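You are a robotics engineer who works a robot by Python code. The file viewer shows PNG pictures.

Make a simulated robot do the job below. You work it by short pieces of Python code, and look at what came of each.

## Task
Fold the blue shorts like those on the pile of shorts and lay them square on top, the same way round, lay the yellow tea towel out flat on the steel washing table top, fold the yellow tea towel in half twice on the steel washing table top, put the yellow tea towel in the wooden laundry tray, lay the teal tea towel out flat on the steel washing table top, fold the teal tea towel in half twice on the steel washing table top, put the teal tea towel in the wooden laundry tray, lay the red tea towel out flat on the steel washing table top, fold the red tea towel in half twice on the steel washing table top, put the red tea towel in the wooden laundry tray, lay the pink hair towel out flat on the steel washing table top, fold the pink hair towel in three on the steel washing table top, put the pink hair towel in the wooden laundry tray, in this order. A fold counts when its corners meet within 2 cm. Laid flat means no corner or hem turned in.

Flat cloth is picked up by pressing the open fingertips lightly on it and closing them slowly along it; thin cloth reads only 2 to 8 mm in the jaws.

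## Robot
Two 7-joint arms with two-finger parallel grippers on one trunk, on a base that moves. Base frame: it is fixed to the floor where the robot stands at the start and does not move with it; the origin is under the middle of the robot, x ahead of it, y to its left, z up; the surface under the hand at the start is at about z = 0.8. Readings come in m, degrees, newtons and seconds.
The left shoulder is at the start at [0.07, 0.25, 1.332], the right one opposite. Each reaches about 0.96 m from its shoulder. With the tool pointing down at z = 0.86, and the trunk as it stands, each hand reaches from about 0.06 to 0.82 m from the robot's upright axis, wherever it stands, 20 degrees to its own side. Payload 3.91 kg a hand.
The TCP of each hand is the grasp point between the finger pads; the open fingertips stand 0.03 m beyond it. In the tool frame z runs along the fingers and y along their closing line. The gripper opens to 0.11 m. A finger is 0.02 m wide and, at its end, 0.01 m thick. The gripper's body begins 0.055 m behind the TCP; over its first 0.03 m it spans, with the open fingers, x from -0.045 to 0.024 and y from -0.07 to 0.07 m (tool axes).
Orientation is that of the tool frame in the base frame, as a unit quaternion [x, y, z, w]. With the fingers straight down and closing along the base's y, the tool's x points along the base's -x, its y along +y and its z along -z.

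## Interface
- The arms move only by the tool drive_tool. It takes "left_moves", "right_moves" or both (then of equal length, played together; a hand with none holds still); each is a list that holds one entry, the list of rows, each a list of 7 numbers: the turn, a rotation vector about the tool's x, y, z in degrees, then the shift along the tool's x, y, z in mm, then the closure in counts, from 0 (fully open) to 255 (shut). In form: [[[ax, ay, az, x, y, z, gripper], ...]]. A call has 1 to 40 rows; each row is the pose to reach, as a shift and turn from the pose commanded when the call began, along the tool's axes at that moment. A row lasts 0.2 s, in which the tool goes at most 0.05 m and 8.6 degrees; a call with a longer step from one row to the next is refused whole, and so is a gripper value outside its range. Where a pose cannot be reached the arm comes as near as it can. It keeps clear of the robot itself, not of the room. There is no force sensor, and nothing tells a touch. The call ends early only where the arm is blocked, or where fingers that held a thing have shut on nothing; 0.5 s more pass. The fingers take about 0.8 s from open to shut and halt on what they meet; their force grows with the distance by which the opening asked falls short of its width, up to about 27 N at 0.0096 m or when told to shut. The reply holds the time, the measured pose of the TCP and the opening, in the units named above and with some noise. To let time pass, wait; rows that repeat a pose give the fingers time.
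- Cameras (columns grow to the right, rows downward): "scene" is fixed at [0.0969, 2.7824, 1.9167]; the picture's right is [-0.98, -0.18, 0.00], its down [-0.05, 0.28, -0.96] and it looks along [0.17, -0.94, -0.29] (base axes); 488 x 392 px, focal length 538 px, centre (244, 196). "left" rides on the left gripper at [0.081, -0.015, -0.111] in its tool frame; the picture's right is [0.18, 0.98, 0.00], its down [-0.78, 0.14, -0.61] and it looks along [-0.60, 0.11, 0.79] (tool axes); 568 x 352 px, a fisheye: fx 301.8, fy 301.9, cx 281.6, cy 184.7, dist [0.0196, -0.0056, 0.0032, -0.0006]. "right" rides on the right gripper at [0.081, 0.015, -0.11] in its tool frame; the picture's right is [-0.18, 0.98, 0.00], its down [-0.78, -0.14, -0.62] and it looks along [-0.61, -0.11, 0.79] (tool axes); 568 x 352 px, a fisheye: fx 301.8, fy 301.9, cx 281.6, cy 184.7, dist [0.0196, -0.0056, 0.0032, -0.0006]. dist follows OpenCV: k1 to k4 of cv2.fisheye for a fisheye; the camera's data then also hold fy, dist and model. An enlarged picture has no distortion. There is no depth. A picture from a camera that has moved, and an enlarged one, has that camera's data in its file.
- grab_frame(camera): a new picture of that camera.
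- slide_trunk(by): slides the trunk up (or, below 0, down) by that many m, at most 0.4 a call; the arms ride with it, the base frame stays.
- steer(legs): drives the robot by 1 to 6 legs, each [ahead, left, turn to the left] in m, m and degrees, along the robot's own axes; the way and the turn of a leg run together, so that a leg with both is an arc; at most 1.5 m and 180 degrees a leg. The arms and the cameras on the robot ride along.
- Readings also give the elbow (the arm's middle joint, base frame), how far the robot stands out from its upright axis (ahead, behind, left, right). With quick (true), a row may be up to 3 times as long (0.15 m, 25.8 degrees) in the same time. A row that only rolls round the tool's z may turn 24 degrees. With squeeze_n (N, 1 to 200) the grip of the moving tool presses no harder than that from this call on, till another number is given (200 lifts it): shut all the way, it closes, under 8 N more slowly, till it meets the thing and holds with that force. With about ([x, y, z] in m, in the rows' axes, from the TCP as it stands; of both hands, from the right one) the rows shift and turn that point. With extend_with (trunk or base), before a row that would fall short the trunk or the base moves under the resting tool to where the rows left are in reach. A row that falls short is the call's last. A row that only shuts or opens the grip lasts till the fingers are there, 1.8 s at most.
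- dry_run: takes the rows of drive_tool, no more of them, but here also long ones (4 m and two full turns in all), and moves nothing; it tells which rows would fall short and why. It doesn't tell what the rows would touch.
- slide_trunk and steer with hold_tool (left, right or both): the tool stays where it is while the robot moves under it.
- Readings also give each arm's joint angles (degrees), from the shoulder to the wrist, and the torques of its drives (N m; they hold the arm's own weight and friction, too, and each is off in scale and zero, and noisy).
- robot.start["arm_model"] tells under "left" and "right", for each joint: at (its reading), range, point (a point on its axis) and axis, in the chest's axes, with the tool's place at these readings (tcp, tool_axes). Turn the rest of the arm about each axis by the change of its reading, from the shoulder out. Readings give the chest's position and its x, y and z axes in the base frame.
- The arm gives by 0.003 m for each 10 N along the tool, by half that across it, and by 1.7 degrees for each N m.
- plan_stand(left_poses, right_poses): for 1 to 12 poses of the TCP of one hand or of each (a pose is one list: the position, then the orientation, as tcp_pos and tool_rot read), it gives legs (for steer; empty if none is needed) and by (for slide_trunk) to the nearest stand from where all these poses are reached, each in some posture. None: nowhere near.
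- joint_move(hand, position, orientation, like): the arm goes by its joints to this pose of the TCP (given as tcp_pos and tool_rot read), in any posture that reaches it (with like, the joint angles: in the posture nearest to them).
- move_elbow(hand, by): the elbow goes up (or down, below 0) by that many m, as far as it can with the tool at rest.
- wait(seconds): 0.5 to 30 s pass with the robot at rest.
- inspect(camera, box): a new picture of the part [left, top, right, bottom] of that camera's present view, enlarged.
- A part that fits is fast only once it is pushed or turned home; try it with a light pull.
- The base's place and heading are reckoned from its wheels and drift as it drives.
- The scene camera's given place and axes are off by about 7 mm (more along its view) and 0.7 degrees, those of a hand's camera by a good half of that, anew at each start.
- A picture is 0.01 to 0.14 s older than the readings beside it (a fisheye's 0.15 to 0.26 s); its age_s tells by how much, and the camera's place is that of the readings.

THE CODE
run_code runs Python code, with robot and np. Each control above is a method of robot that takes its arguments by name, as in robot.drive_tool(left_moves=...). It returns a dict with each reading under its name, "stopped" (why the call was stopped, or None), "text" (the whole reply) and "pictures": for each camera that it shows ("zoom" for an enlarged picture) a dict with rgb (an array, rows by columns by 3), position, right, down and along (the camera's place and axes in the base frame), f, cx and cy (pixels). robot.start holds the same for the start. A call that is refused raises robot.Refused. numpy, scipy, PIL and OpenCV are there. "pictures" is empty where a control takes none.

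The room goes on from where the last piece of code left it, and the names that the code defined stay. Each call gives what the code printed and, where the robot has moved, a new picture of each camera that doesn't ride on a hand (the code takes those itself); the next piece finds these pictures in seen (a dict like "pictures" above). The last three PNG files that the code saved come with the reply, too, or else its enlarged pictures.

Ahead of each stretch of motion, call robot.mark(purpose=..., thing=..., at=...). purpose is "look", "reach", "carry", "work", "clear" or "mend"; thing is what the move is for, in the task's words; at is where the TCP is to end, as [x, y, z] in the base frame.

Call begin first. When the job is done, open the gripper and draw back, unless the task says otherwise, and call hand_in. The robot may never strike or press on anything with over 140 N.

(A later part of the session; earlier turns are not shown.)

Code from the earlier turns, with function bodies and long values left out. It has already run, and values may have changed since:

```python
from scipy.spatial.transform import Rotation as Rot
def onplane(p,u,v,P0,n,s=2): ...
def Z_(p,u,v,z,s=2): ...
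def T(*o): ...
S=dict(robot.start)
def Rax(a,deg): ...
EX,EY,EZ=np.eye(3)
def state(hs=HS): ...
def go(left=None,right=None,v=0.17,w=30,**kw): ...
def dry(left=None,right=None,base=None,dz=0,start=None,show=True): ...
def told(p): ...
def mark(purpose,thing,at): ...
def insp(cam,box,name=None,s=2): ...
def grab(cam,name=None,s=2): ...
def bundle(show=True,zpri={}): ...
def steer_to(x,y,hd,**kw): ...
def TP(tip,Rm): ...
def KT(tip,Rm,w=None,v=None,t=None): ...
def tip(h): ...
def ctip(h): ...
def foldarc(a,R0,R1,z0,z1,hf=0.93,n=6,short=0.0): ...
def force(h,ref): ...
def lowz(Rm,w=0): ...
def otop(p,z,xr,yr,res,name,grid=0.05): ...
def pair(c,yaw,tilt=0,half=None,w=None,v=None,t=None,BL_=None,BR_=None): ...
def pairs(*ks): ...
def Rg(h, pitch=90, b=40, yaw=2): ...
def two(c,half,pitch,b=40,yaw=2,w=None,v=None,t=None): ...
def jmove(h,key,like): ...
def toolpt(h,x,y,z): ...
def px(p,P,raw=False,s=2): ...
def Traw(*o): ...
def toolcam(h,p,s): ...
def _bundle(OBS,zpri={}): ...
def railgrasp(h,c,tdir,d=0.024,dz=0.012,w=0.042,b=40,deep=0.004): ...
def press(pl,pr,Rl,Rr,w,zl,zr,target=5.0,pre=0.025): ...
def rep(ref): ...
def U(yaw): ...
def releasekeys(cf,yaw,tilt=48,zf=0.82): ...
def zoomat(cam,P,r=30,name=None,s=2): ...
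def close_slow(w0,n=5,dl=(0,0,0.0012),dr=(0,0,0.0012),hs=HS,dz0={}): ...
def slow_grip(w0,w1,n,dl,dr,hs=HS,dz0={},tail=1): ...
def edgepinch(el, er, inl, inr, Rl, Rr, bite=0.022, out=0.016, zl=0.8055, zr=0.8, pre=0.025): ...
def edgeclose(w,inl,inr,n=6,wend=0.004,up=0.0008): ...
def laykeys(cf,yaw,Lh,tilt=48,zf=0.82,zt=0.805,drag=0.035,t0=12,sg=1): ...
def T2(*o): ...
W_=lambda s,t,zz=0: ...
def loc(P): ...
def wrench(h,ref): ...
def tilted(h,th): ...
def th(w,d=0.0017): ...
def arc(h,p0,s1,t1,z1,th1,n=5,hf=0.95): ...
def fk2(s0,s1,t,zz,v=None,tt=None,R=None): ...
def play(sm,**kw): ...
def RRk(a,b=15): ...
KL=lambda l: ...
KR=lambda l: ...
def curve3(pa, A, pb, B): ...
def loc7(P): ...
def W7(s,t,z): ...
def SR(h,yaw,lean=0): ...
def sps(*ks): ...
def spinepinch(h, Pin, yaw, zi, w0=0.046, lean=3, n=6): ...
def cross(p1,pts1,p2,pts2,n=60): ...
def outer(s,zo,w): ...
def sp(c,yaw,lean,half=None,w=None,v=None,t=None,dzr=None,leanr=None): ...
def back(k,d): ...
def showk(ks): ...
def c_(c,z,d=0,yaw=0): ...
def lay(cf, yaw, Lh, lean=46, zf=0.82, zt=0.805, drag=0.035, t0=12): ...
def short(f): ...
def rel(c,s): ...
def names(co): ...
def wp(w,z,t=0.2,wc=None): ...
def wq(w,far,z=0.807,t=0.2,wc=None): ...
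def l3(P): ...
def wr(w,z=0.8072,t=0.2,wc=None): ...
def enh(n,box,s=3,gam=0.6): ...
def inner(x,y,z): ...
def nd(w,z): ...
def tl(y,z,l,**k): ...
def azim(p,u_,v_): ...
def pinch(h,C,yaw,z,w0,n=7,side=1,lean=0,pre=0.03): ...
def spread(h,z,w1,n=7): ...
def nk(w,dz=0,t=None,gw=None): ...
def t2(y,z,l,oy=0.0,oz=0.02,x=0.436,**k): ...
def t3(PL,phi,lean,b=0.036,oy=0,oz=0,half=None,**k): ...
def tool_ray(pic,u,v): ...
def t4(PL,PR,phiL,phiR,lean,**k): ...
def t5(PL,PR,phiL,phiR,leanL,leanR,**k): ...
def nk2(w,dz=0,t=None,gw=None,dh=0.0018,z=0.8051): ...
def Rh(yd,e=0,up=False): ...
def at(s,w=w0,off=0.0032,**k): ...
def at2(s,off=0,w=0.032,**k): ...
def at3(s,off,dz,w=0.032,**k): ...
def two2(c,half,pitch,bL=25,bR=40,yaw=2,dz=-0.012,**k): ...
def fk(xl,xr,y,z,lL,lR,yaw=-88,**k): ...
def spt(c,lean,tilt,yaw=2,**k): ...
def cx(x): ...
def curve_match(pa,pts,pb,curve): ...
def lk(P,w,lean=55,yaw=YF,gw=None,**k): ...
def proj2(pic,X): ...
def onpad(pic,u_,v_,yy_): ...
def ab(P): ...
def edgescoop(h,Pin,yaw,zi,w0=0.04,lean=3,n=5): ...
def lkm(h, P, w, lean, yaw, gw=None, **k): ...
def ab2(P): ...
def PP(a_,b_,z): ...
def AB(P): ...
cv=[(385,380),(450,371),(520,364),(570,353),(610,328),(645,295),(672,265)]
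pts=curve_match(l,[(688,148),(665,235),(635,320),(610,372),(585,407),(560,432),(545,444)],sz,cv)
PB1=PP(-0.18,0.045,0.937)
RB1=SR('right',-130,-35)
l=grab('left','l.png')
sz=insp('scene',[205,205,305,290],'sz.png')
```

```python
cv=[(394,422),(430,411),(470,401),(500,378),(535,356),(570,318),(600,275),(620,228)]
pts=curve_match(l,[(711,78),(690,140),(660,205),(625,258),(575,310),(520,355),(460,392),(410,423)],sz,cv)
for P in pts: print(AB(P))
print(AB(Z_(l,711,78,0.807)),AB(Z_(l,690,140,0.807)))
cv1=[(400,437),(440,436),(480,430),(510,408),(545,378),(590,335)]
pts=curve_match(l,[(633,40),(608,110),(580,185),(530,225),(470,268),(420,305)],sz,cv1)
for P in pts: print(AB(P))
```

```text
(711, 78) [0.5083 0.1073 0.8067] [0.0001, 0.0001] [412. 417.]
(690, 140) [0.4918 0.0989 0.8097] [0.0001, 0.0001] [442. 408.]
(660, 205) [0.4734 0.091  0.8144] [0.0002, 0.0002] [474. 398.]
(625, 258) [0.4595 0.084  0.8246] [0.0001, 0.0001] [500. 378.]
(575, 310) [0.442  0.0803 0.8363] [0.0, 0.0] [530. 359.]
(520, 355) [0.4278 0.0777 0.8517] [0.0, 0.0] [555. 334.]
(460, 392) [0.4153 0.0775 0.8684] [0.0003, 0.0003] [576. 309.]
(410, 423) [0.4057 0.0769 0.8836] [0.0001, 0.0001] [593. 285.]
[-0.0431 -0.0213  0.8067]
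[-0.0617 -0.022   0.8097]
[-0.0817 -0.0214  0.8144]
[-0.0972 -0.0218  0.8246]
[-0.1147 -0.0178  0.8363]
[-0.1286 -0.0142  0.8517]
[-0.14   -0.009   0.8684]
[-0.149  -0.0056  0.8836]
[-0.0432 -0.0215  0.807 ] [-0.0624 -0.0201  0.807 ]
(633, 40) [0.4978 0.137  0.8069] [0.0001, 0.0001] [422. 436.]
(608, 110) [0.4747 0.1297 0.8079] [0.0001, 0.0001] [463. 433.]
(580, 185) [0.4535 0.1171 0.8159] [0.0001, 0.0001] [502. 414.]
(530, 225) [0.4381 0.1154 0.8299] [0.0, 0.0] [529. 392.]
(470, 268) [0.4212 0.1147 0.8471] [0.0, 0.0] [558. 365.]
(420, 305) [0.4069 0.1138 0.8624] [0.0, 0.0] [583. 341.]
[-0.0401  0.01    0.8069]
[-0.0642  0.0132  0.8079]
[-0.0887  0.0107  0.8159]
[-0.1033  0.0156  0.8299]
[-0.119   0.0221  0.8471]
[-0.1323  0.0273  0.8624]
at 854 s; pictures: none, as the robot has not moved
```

```python
Pg=PP(-0.069,0.001,0.8135)
Lk=[lkm('left',PP(-0.108,-0.03,0.8135),0.08,50,-65,t=0.6),lkm('left',PP(-0.107,0.003,0.8135),0.08,50,-65,t=0.6),lkm('left',Pg,0.08,50,-65,t=1.0)]
mark('reach','red tea towel',Pg)
r_=go(Lk,None)
state()
l=grab('left','l.png'); lz=insp('left',[250,60,410,220],'lz.png')
sz=insp('scene',[220,225,280,270],'sz.png')
```

```text
left p [0.474  0.1192 0.863 ] dev mm [-0.3  0.1 -0.4] rot 0.3 w 0.08 q [  76.  -11. -119.   61.   97. -110.  -82.] elb [0.44 0.29 1.17]
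right p [0.3449 0.0961 0.962 ] dev mm [-0.3 -0.4  0.4] rot 0.3 w 0.0027 q [ 52.  38. -88. 141.  27. -77. 142.] elb [ 0.33 -0.36  1.07]
t 856.9 chest [-0.0003, 0.1181, 1.2753] base [-0.0049, 0.1216, 1.0]
at 857 s; pictures: scene, l.png, lz.png, sz.png
```

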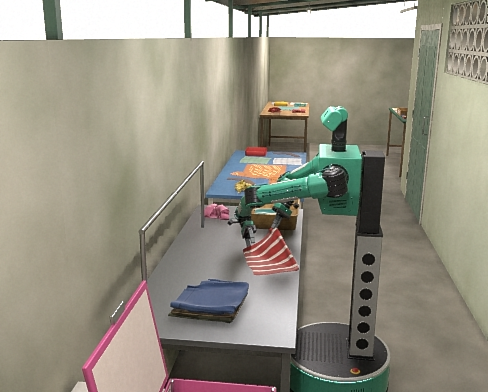

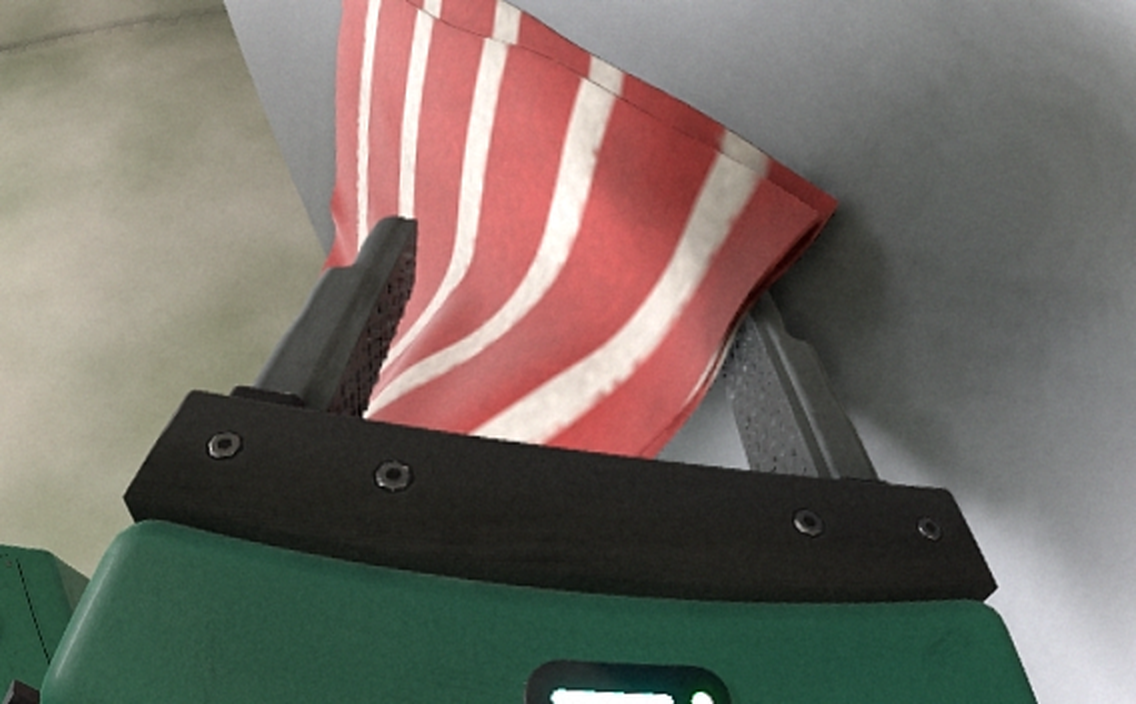

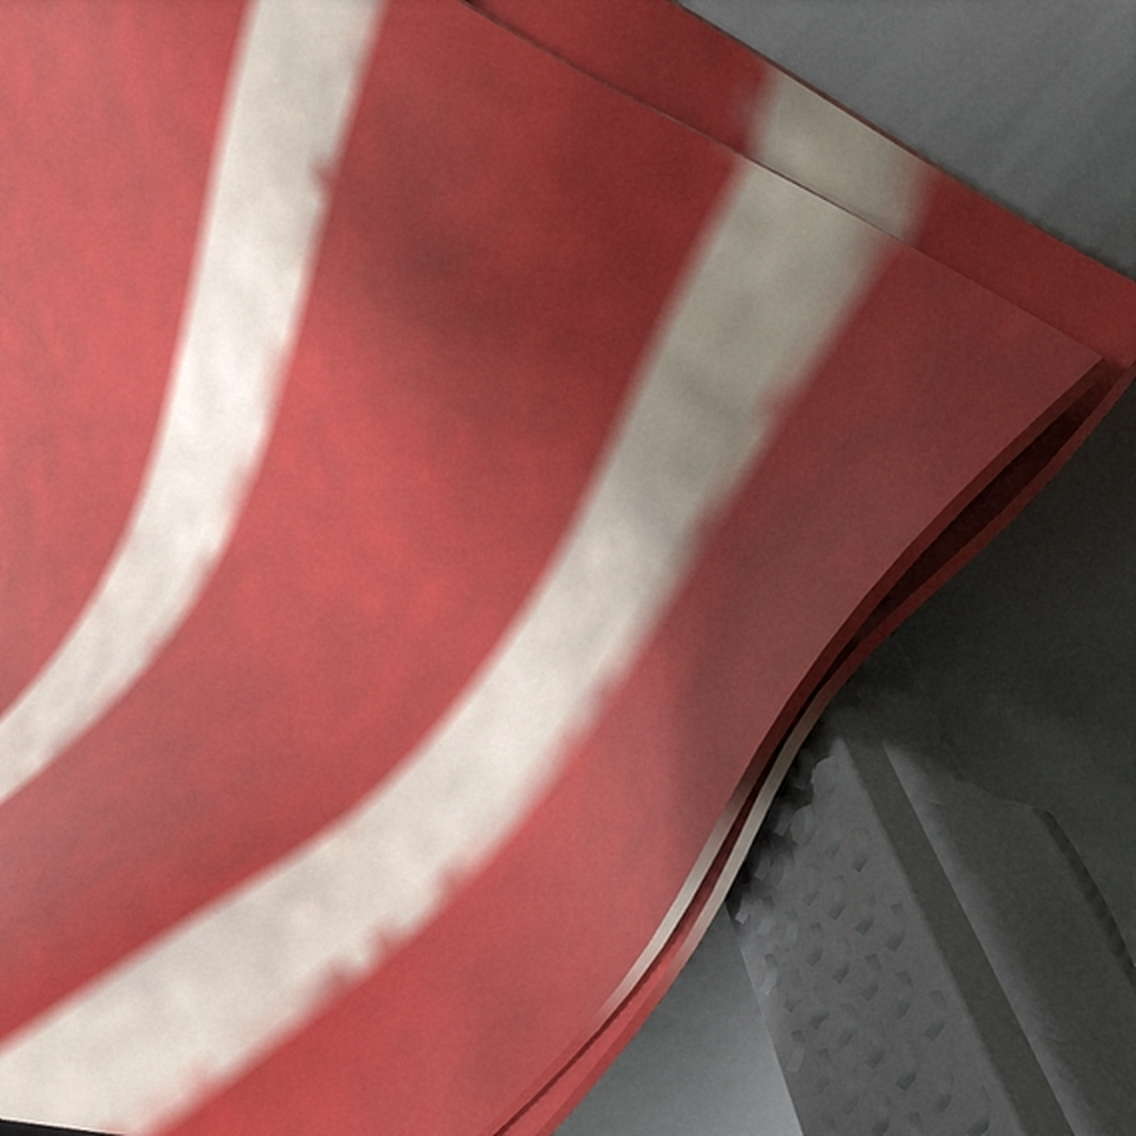

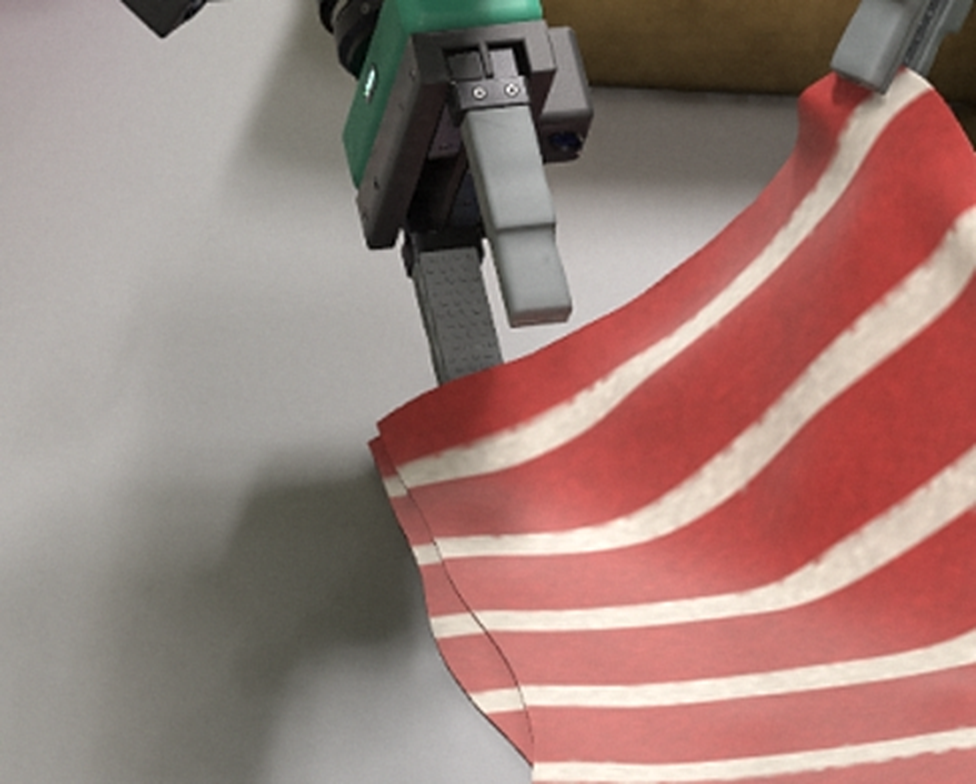

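```python
YA=15.; O2=np.array([0.575,0.15,0.])
def Q(a_,b_,z): return O2+a_*U(YA)+b_*U(YA+90)+z*EZ
def QI(P):
    d=np.array(P,float)-O2; return np.round([d@U(YA),d@U(YA+90),P[2]],4)
def RLq(lean): return SR('left',YA-90,lean)
def RRq(lean,psi=28): return Rax(U(YA),-lean)@Rax(-U(YA+90),psi)@SR('right',YA-90,0)
print(np.round(RLq(-30)[:,2],2),np.round(RRq(-30,0)[:,2],2),np.round(RRq(-30)[:,2],2))
def dq(b_,h,lean,tilt=0,aL=-0.028,aR=-0.199,psi=28,leanr=None,w=None,**k):
    return (KT(Q(aL,b_,0.806+h+tilt/2),RLq(lean),w=w,**k),KT(Q(aR,b_+0.003,0.80+h-0.004-tilt/2),RRq(lean if leanr is None else leanr,psi),w=w,**k))
Pg=PP(-0.064,0.002,0.8135)
Lcl=[lkm('left',Pg,w,50,-65,t=0.2) for w in (0.064,0.046,0.03,0.016,0.007)]+[lkm('left',Pg+0.001*EZ,0.004,50,-65,gw=0.0,t=0.4)]
Rst=[KT(PB1,RB1,t=0.1)]*len(Lcl)
L1_=[KT([0.50,0.145,0.89],SR('left',-68,-30),w=0.0,t=1.0)]; R1_=[KT([0.358,0.108,0.935],Rot.from_matrix([RB1,RRq(-20)]).mean().as_matrix(),t=1.0)]
lift=[dq(0.02,0.2,-12,aL=-0.045,aR=-0.213,t=1.0),dq(-0.04,0.315,0,t=1.2)]
drape=[dq(0.0,0.285,3,t=0.6),dq(0.11,0.235,14,t=1.0),dq(0.15,0.18,12,t=0.6),dq(0.155,0.14,0,t=0.6),dq(0.10,0.105,-18,t=0.6),dq(0.05,0.06,-32,t=0.6),dq(0.023,0.02,-40,t=0.8)]
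La,Ra=sps(*(lift+drape))
d_=dry(Lcl+L1_+list(La),Rst+R1_+list(Ra),show=True)
```

```text
[-0.13  0.48 -0.87] [-0.13  0.48 -0.87] [ 0.34  0.55 -0.76]
47 rows: every row is in reach
at 857 s; pictures: scene
```

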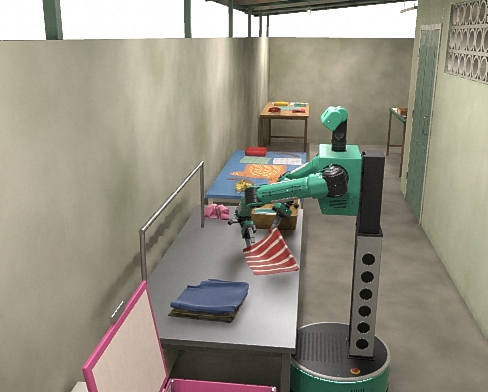

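```python
mark('work','red tea towel',Q(-0.028,-0.04,1.12))
r_=go(Lcl,None)
w_=r_['left opening'] if 'left opening' in r_ else None
state()
La,Ra=sps(*lift)
ok=S.get('left opening',None)
print([k for k in S.keys()][:40])
```

```text
Traceback (most recent call last):
  File "code433", line 3, in <module>
    w_=r_['left opening'] if 'left opening' in r_ else None
                             ^^^^^^^^^^^^^^^^^^^^
TypeError: argument of type 'bool' is not iterable
at 859 s; pictures: scene
```

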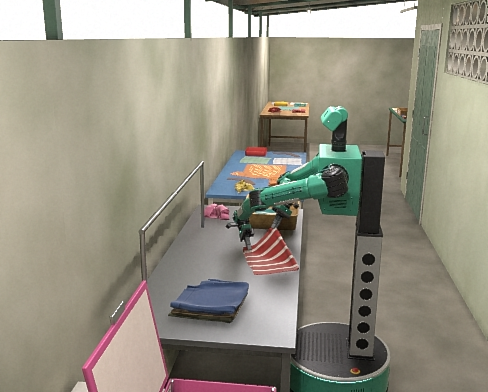

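```python
state()
l=grab('left','l.png'); lz=insp('left',[230,60,370,200],'lz.png')
sz=insp('scene',[220,225,280,270],'sz.png')
```

```text
left p [0.4885 0.0992 0.8356] dev mm [-0.3 -0.8  0.3] rot 0.3 w 0.0027 q [  71.  -16. -120.   49.   94. -110.  -88.] elb [0.42 0.25 1.15]
right p [0.345  0.0962 0.9618] dev mm [-0.2 -0.3  0.2] rot 0.3 w 0.0027 q [ 52.  38. -88. 141.  27. -77. 142.] elb [ 0.33 -0.35  1.07]
t 859.0 chest [-0.0004, 0.118, 1.2753] base [-0.0049, 0.1216, 1.0]
at 859 s; pictures: l.png, lz.png, sz.png
```

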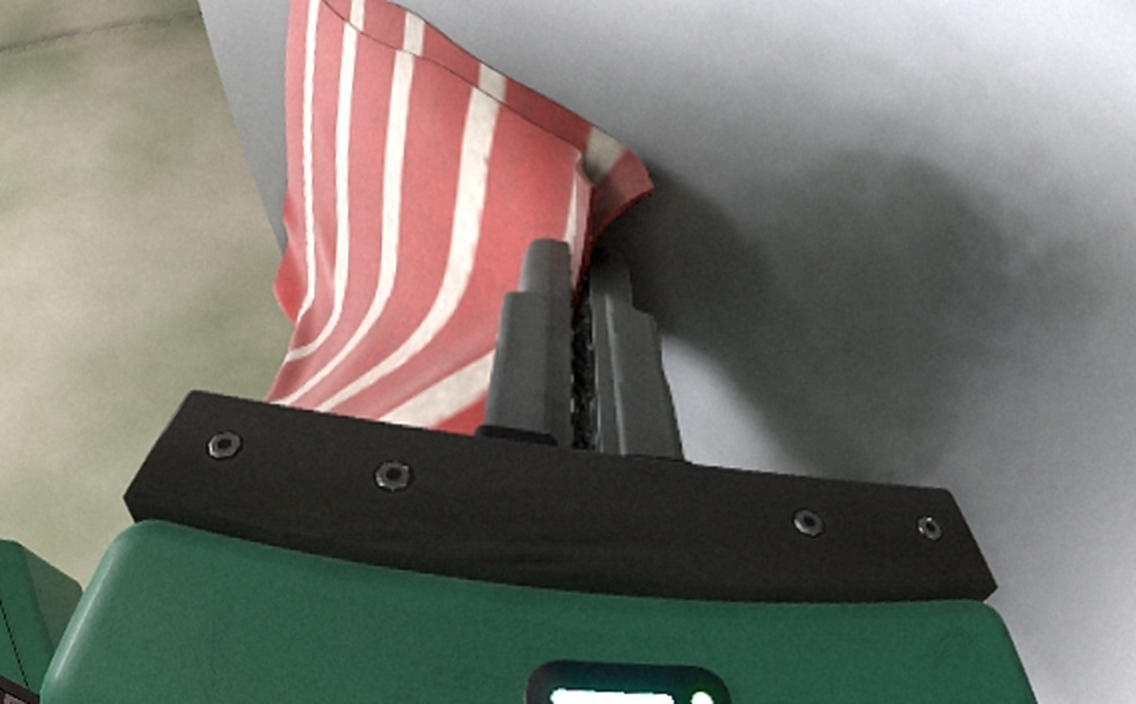

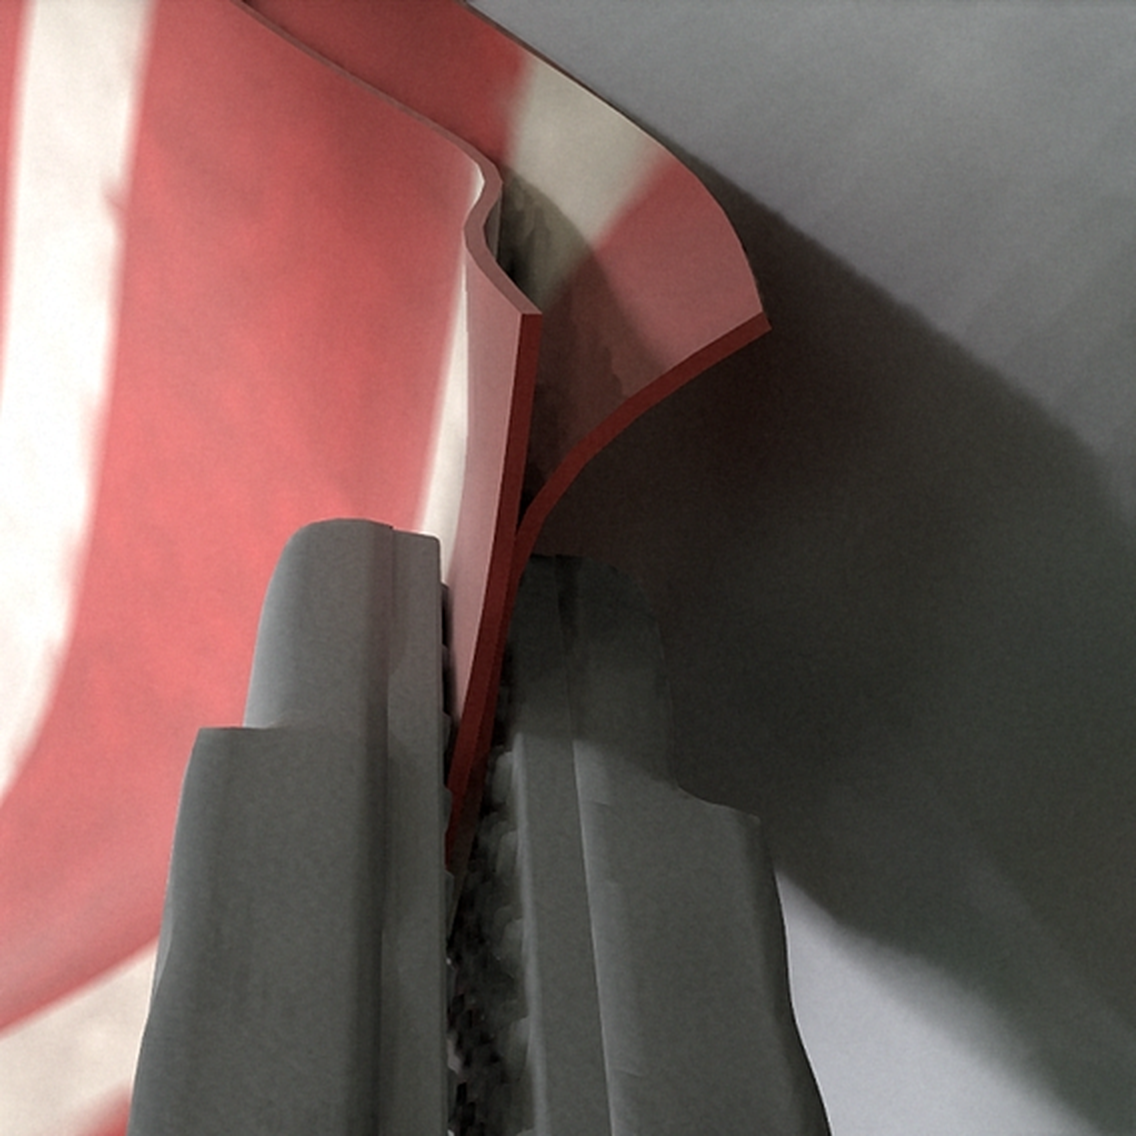

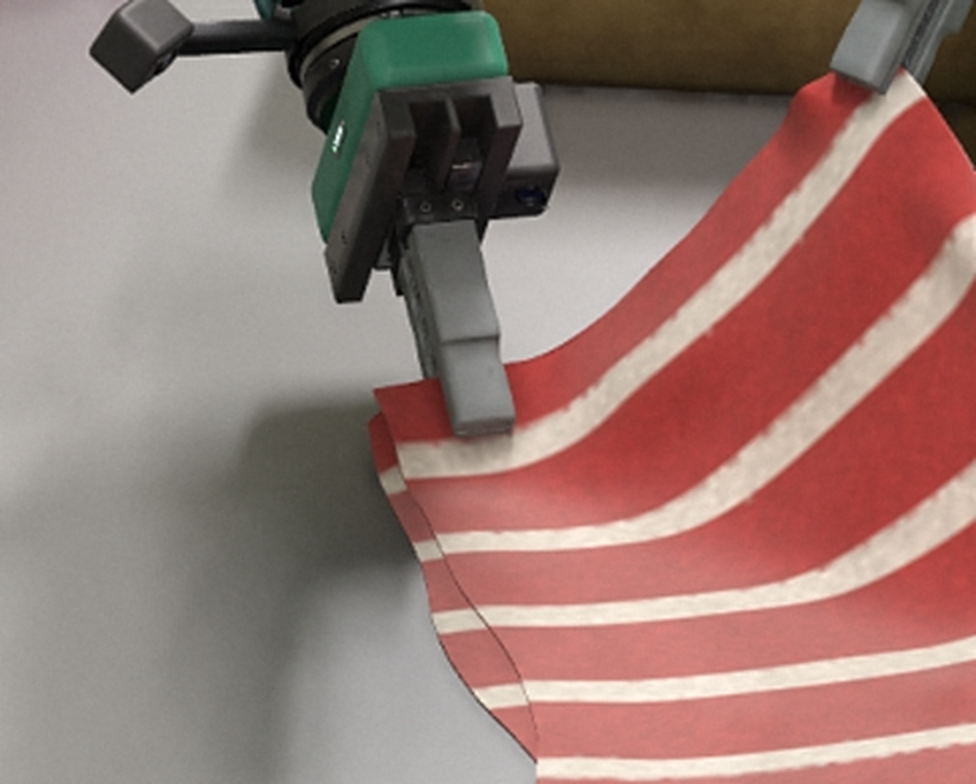

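```python
La,Ra=sps(*lift)
mark('work','red tea towel',Q(-0.028,-0.04,1.12))
r_=go(L1_+list(La),R1_+list(Ra))
state()
l=grab('left','l.png'); r=grab('right','r.png')
sz=insp('scene',[200,165,300,275],'sz.png')
```

```text
left p [0.5584 0.1039 1.1512] dev mm [ 0.1 -0.2  0.2] rot 0.4 w 0.0027 q [100.  13. -93.  89.  99. -90. -91.] elb [0.45 0.45 1.34]
right p [0.3785 0.0595 1.1372] dev mm [-0.3  0.4 -0.3] rot 0.3 w 0.0027 q [ 92.  32. -84. 144.  68. -96.  96.] elb [ 0.42 -0.32  1.29]
t 862.8 chest [0.0, 0.1194, 1.2755] base [-0.0049, 0.1216, 1.0]
at 865 s; pictures: scene, l.png, r.png, sz.png
```

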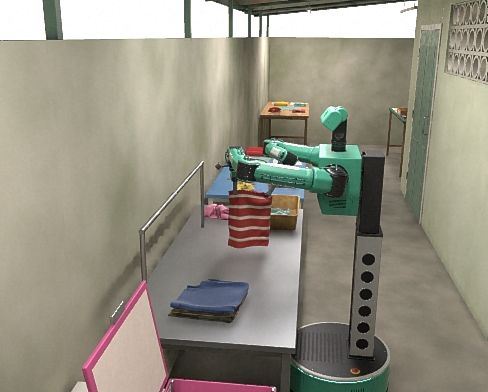

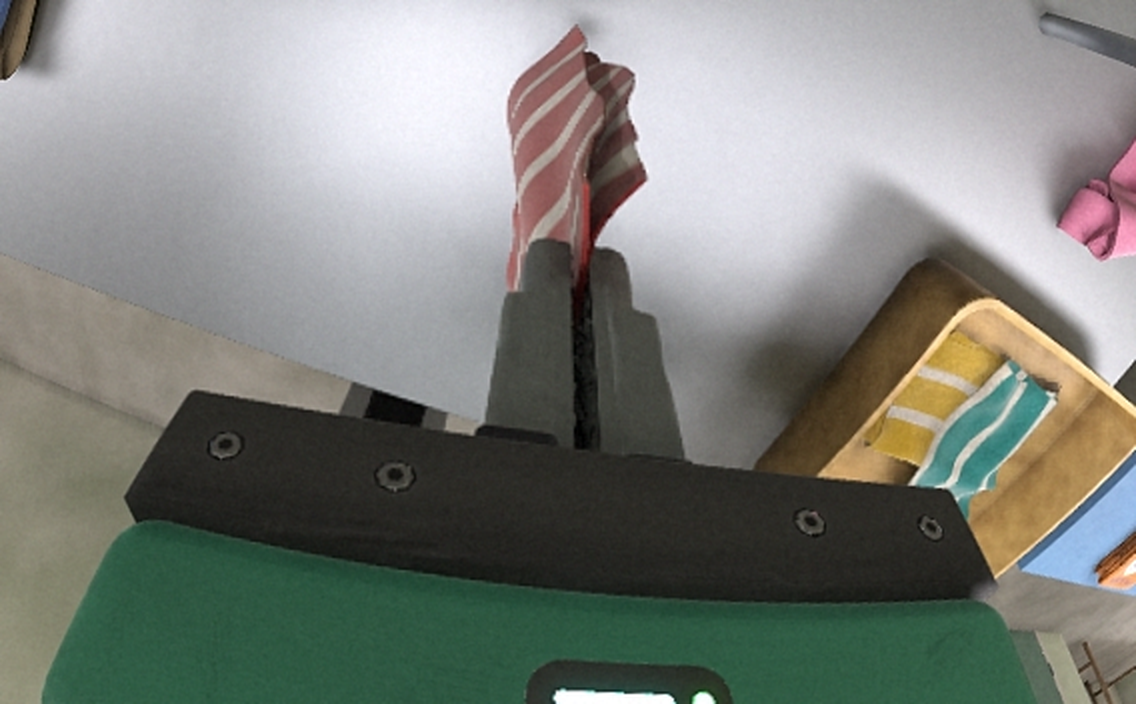

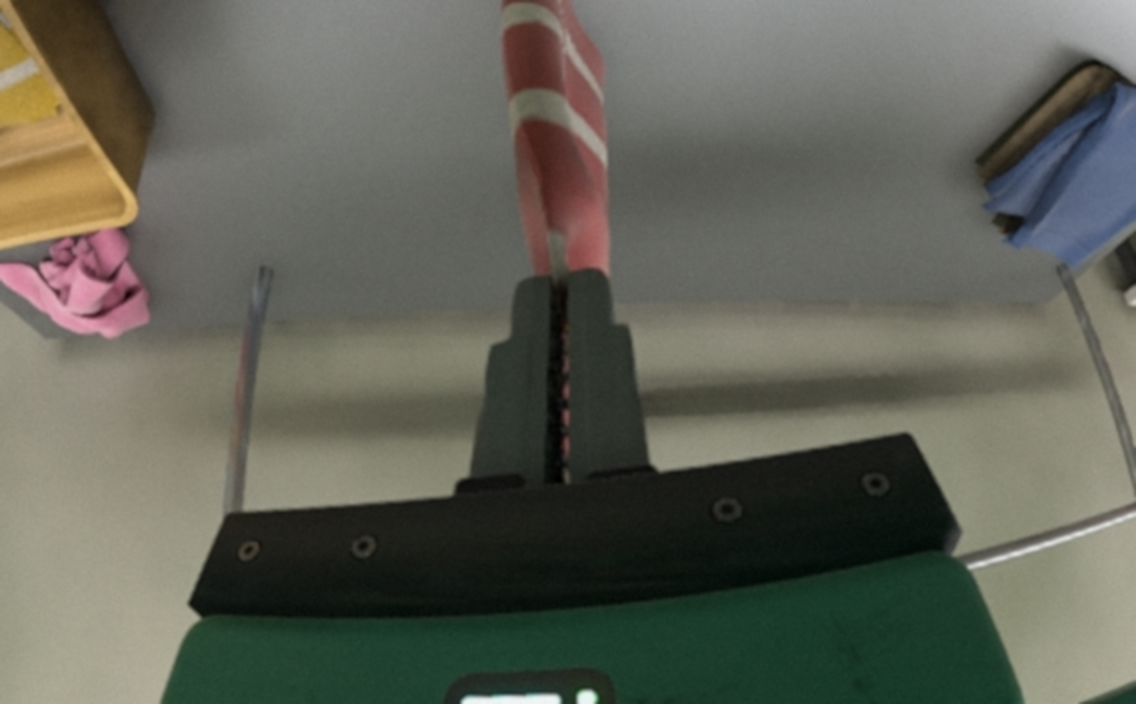

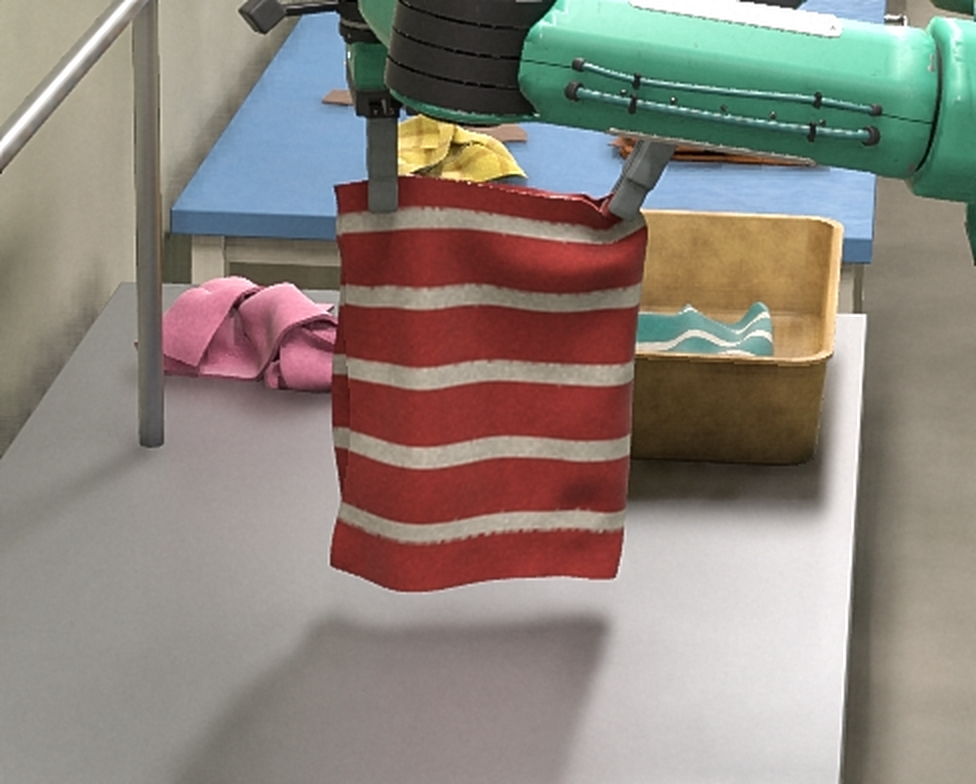

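```python
lz=insp('left',[250,0,340,100],'lz.png')
sz2=insp('scene',[222,222,276,256],'sz2.png')
print(QI(T((l,577,26),(sz,331,566))[0]),T((l,577,26),(sz,331,566))[1])
print(QI(ctip('left')),QI(ctip('right')))
for nm,uv in [('closed',(616,578)),('mid',(410,590)),('hem',(331,566)),('tipL',(383,211)),('tipR',(618,214))]:
    print(nm,QI(onplane(sz,uv[0],uv[1],Q(0,-0.04,1.0),U(YA+90))) if True else '')
```

```text
[ 0.017  -0.0382  0.8394] [0.008, 0.008]
[-0.028 -0.04   1.121] [-0.199 -0.037  1.111]
closed [-0.1936 -0.04    0.8189]
mid [-0.0352 -0.04    0.816 ]
hem [ 0.0248 -0.04    0.8381]
tipL [-0.0166 -0.04    1.1173]
tipR [-0.1919 -0.04    1.1093]
at 865 s; pictures: lz.png, sz2.png
```

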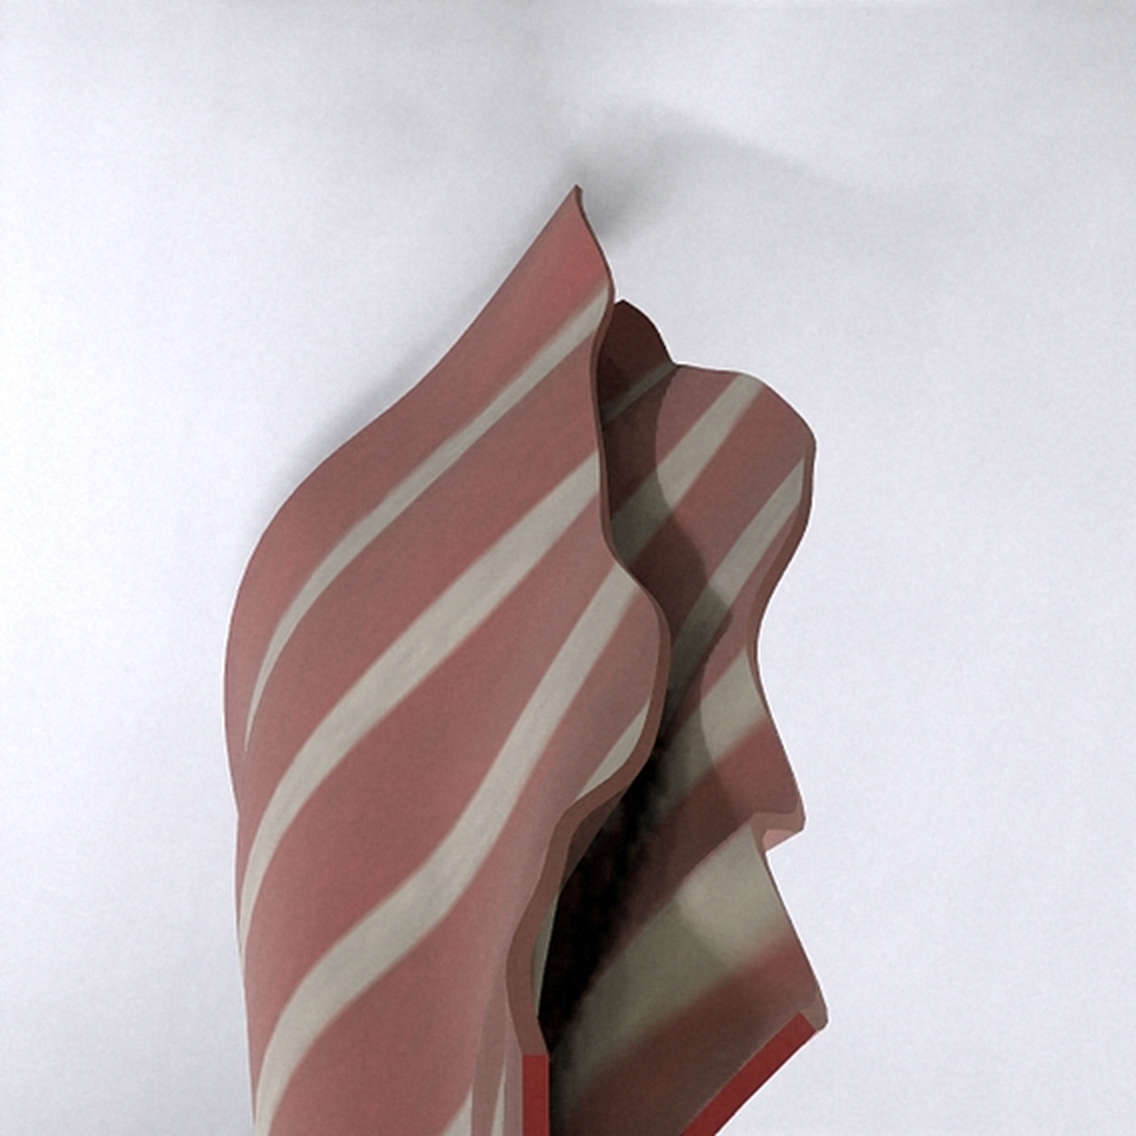

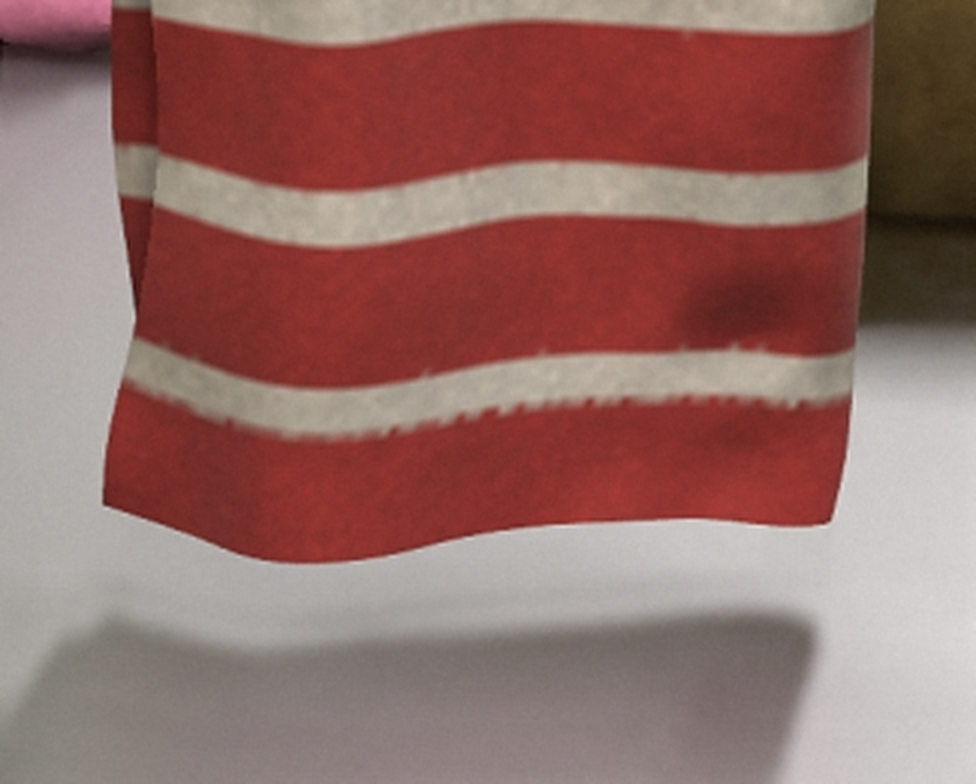

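```python
dr1=[dq(-0.005,0.288,3,t=0.6),dq(0.11,0.238,14,t=1.2),dq(0.155,0.185,12,t=0.6),dq(0.158,0.145,2,t=0.6)]
La,Ra=sps(*dr1)
mark('work','red tea towel',Q(-0.028,0.158,0.951))
r_=go(list(La),list(Ra))
state()
l=grab('left','l.png'); r=grab('right','r.png')
sz=insp('scene',[200,205,300,285],'sz.png')
```

```text
left p [0.5071 0.2951 0.9811] dev mm [ 0.3 -1.2  0.1] rot 0.1 w 0.0027 q [  87.   41. -102.  110.   83.  -76.  -96.] elb [0.37 0.62 1.25]
right p [0.3273 0.2513 0.9679] dev mm [-0.   0.1  0.4] rot 0.4 w 0.0027 q [  86.   -7. -111.  120.   52.  -89.  119.] elb [ 0.46 -0.05  1.24]
t 869.4 chest [-0.0, 0.1213, 1.2744] base [-0.0049, 0.1216, 1.0]
at 870 s; pictures: scene, l.png, r.png, sz.png
```

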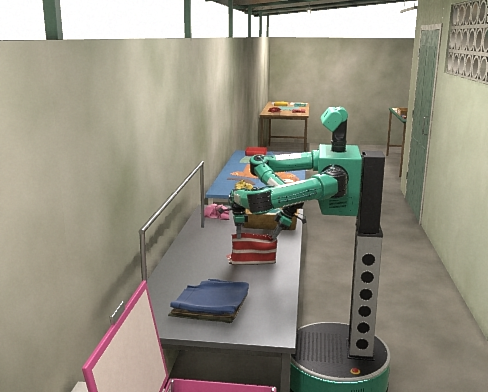

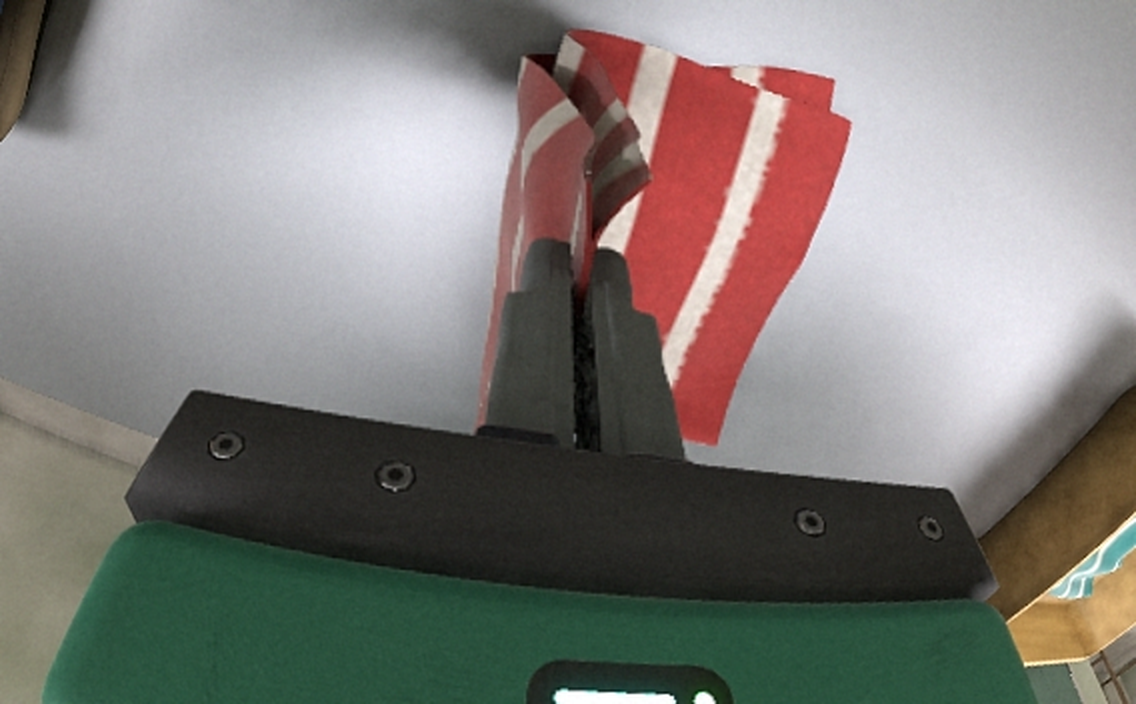

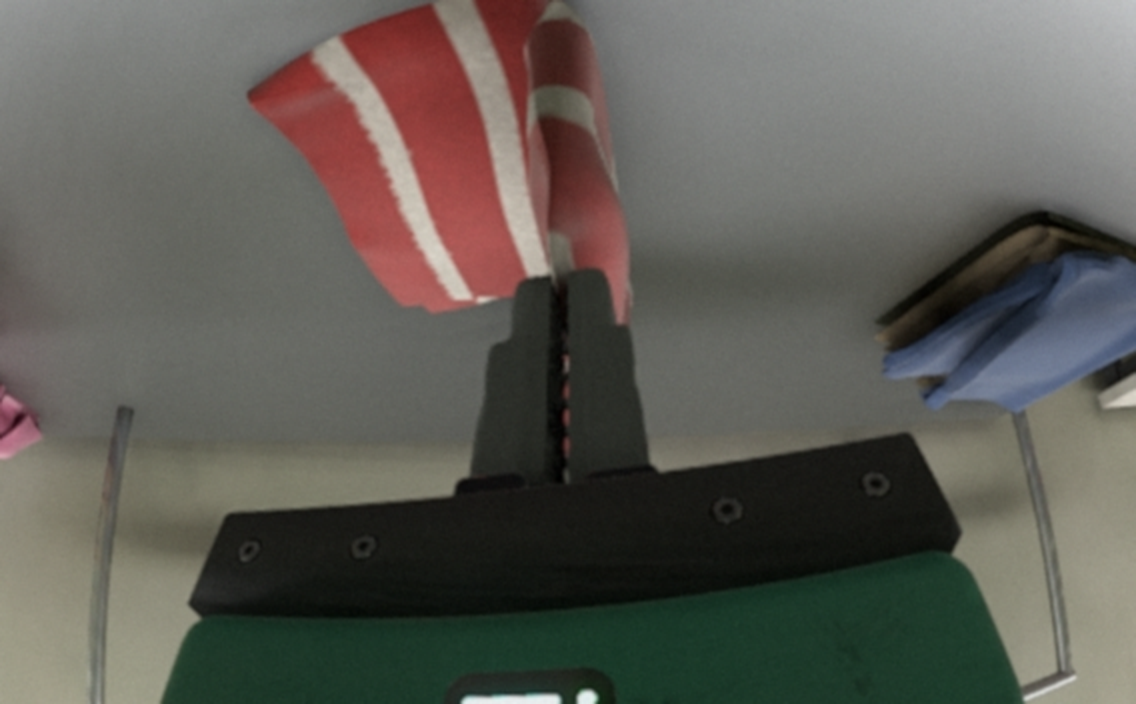

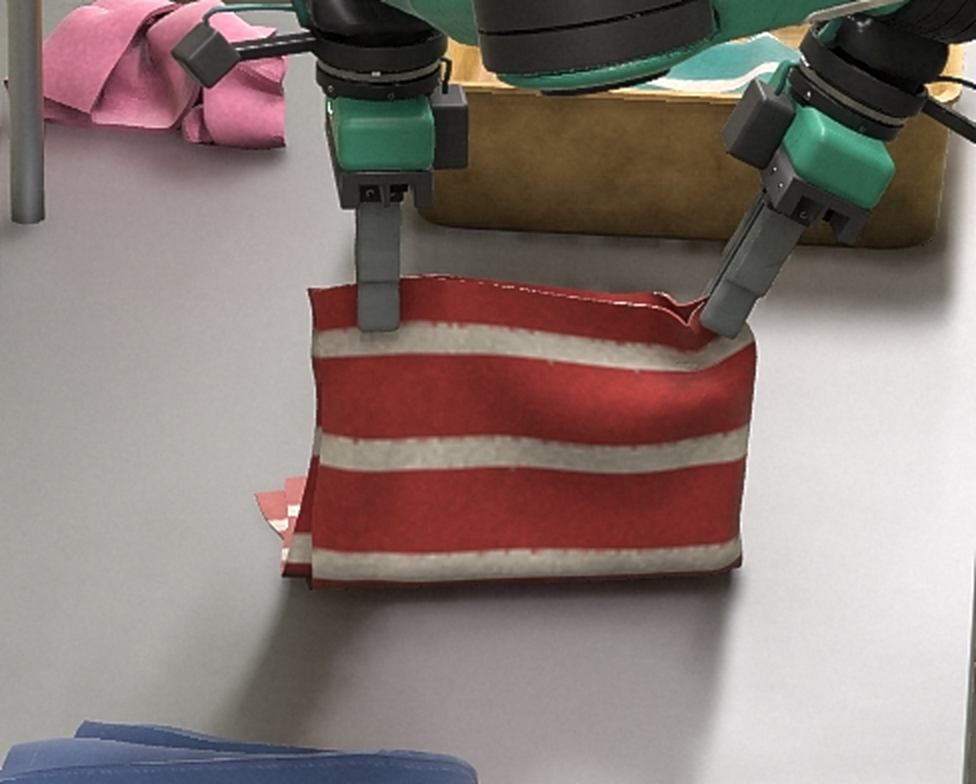

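```python
p3=Z_(l,834,79,0.8068); p4=Z_(l,851,122,0.8085)
print(QI(p3),QI(p4),np.linalg.norm((p3-p4)[:2]))
print('closed',QI(Z_(l,717,444,0.807)),QI(Z_(r,247,95,0.801)))
print('r view',QI(Z_(r,433,313,0.8)),QI(Z_(r,404,305,0.802)))
print(QI(T((l,834,79),(sz,255,494))[0]),QI(T((l,851,122),(sz,286,478))[0]))
lz=insp('left',[340,10,440,110],'lz.png')
otop(l,0.807,(0.3,0.66),(0.0,0.36),0.0004,'o1.png',0.02)
```

```text
[0.0262 0.0302 0.8068] [0.008  0.0141 0.8085] 0.02429426180206498
closed [-0.2179  0.0146  0.807 ] [-0.1983  0.0146  0.801 ]
r view [0.0302 0.0315 0.8   ] [0.01   0.0162 0.802 ]
[0.033 0.028 0.803] [0.0149 0.013  0.806 ]
at 870 s; pictures: lz.png, o1.png
```

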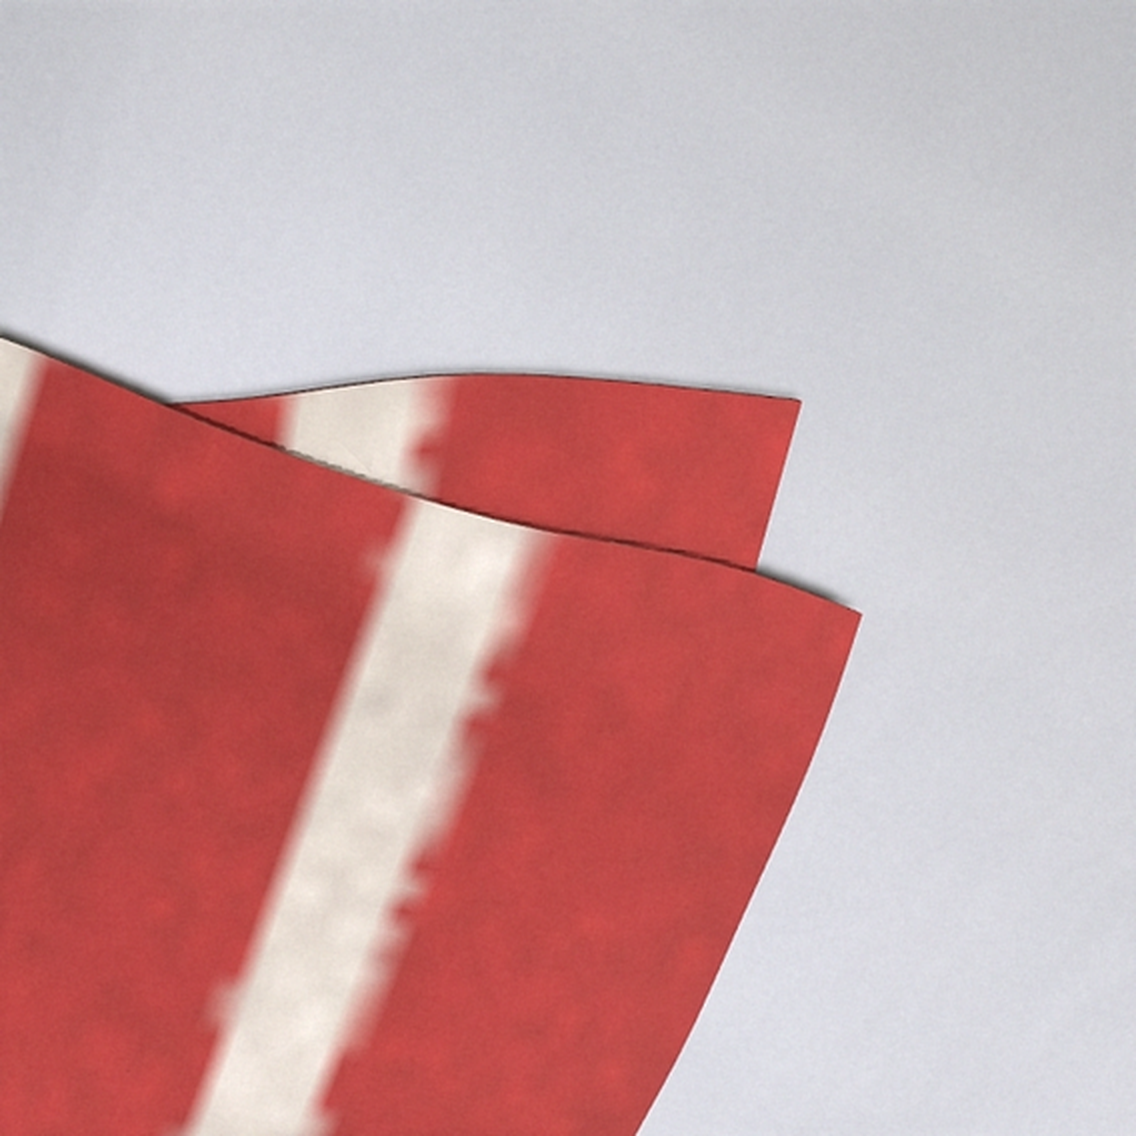

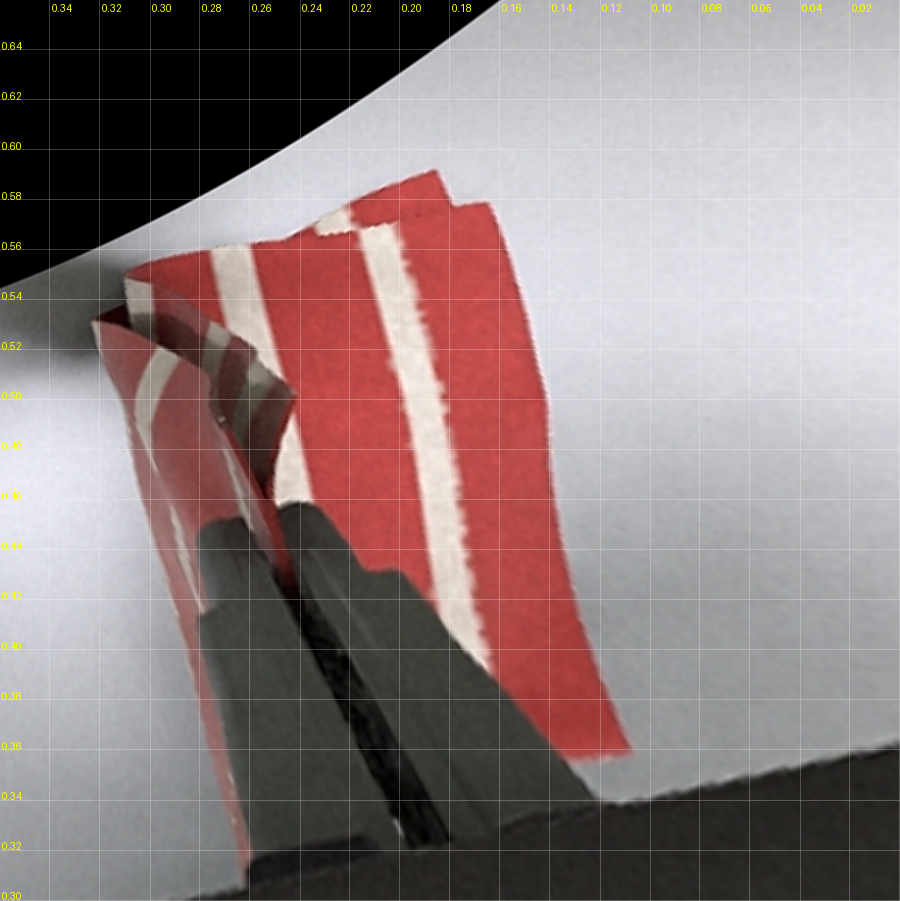

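```python
up=[dq(0.15,0.24,4,t=0.8),dq(0.165,0.318,0,tilt=0.02,t=0.8)]
dr1=[dq(0.148,0.297,-2,tilt=0.024,t=0.8),dq(0.10,0.275,-8,tilt=0.02,t=0.6),dq(0.02,0.238,-14,tilt=0.008,t=0.8),dq(-0.03,0.185,-12,t=0.6),dq(-0.035,0.145,-2,t=0.6)]
dr2=[dq(0.02,0.105,18,t=0.6),dq(0.07,0.06,32,t=0.6),dq(0.10,0.02,40,t=0.8)]
La,Ra=sps(*(up+dr1+dr2))
d_=dry(list(La),list(Ra),show=True)
```

```text
36 rows: every row is in reach
at 870 s; pictures: scene
```

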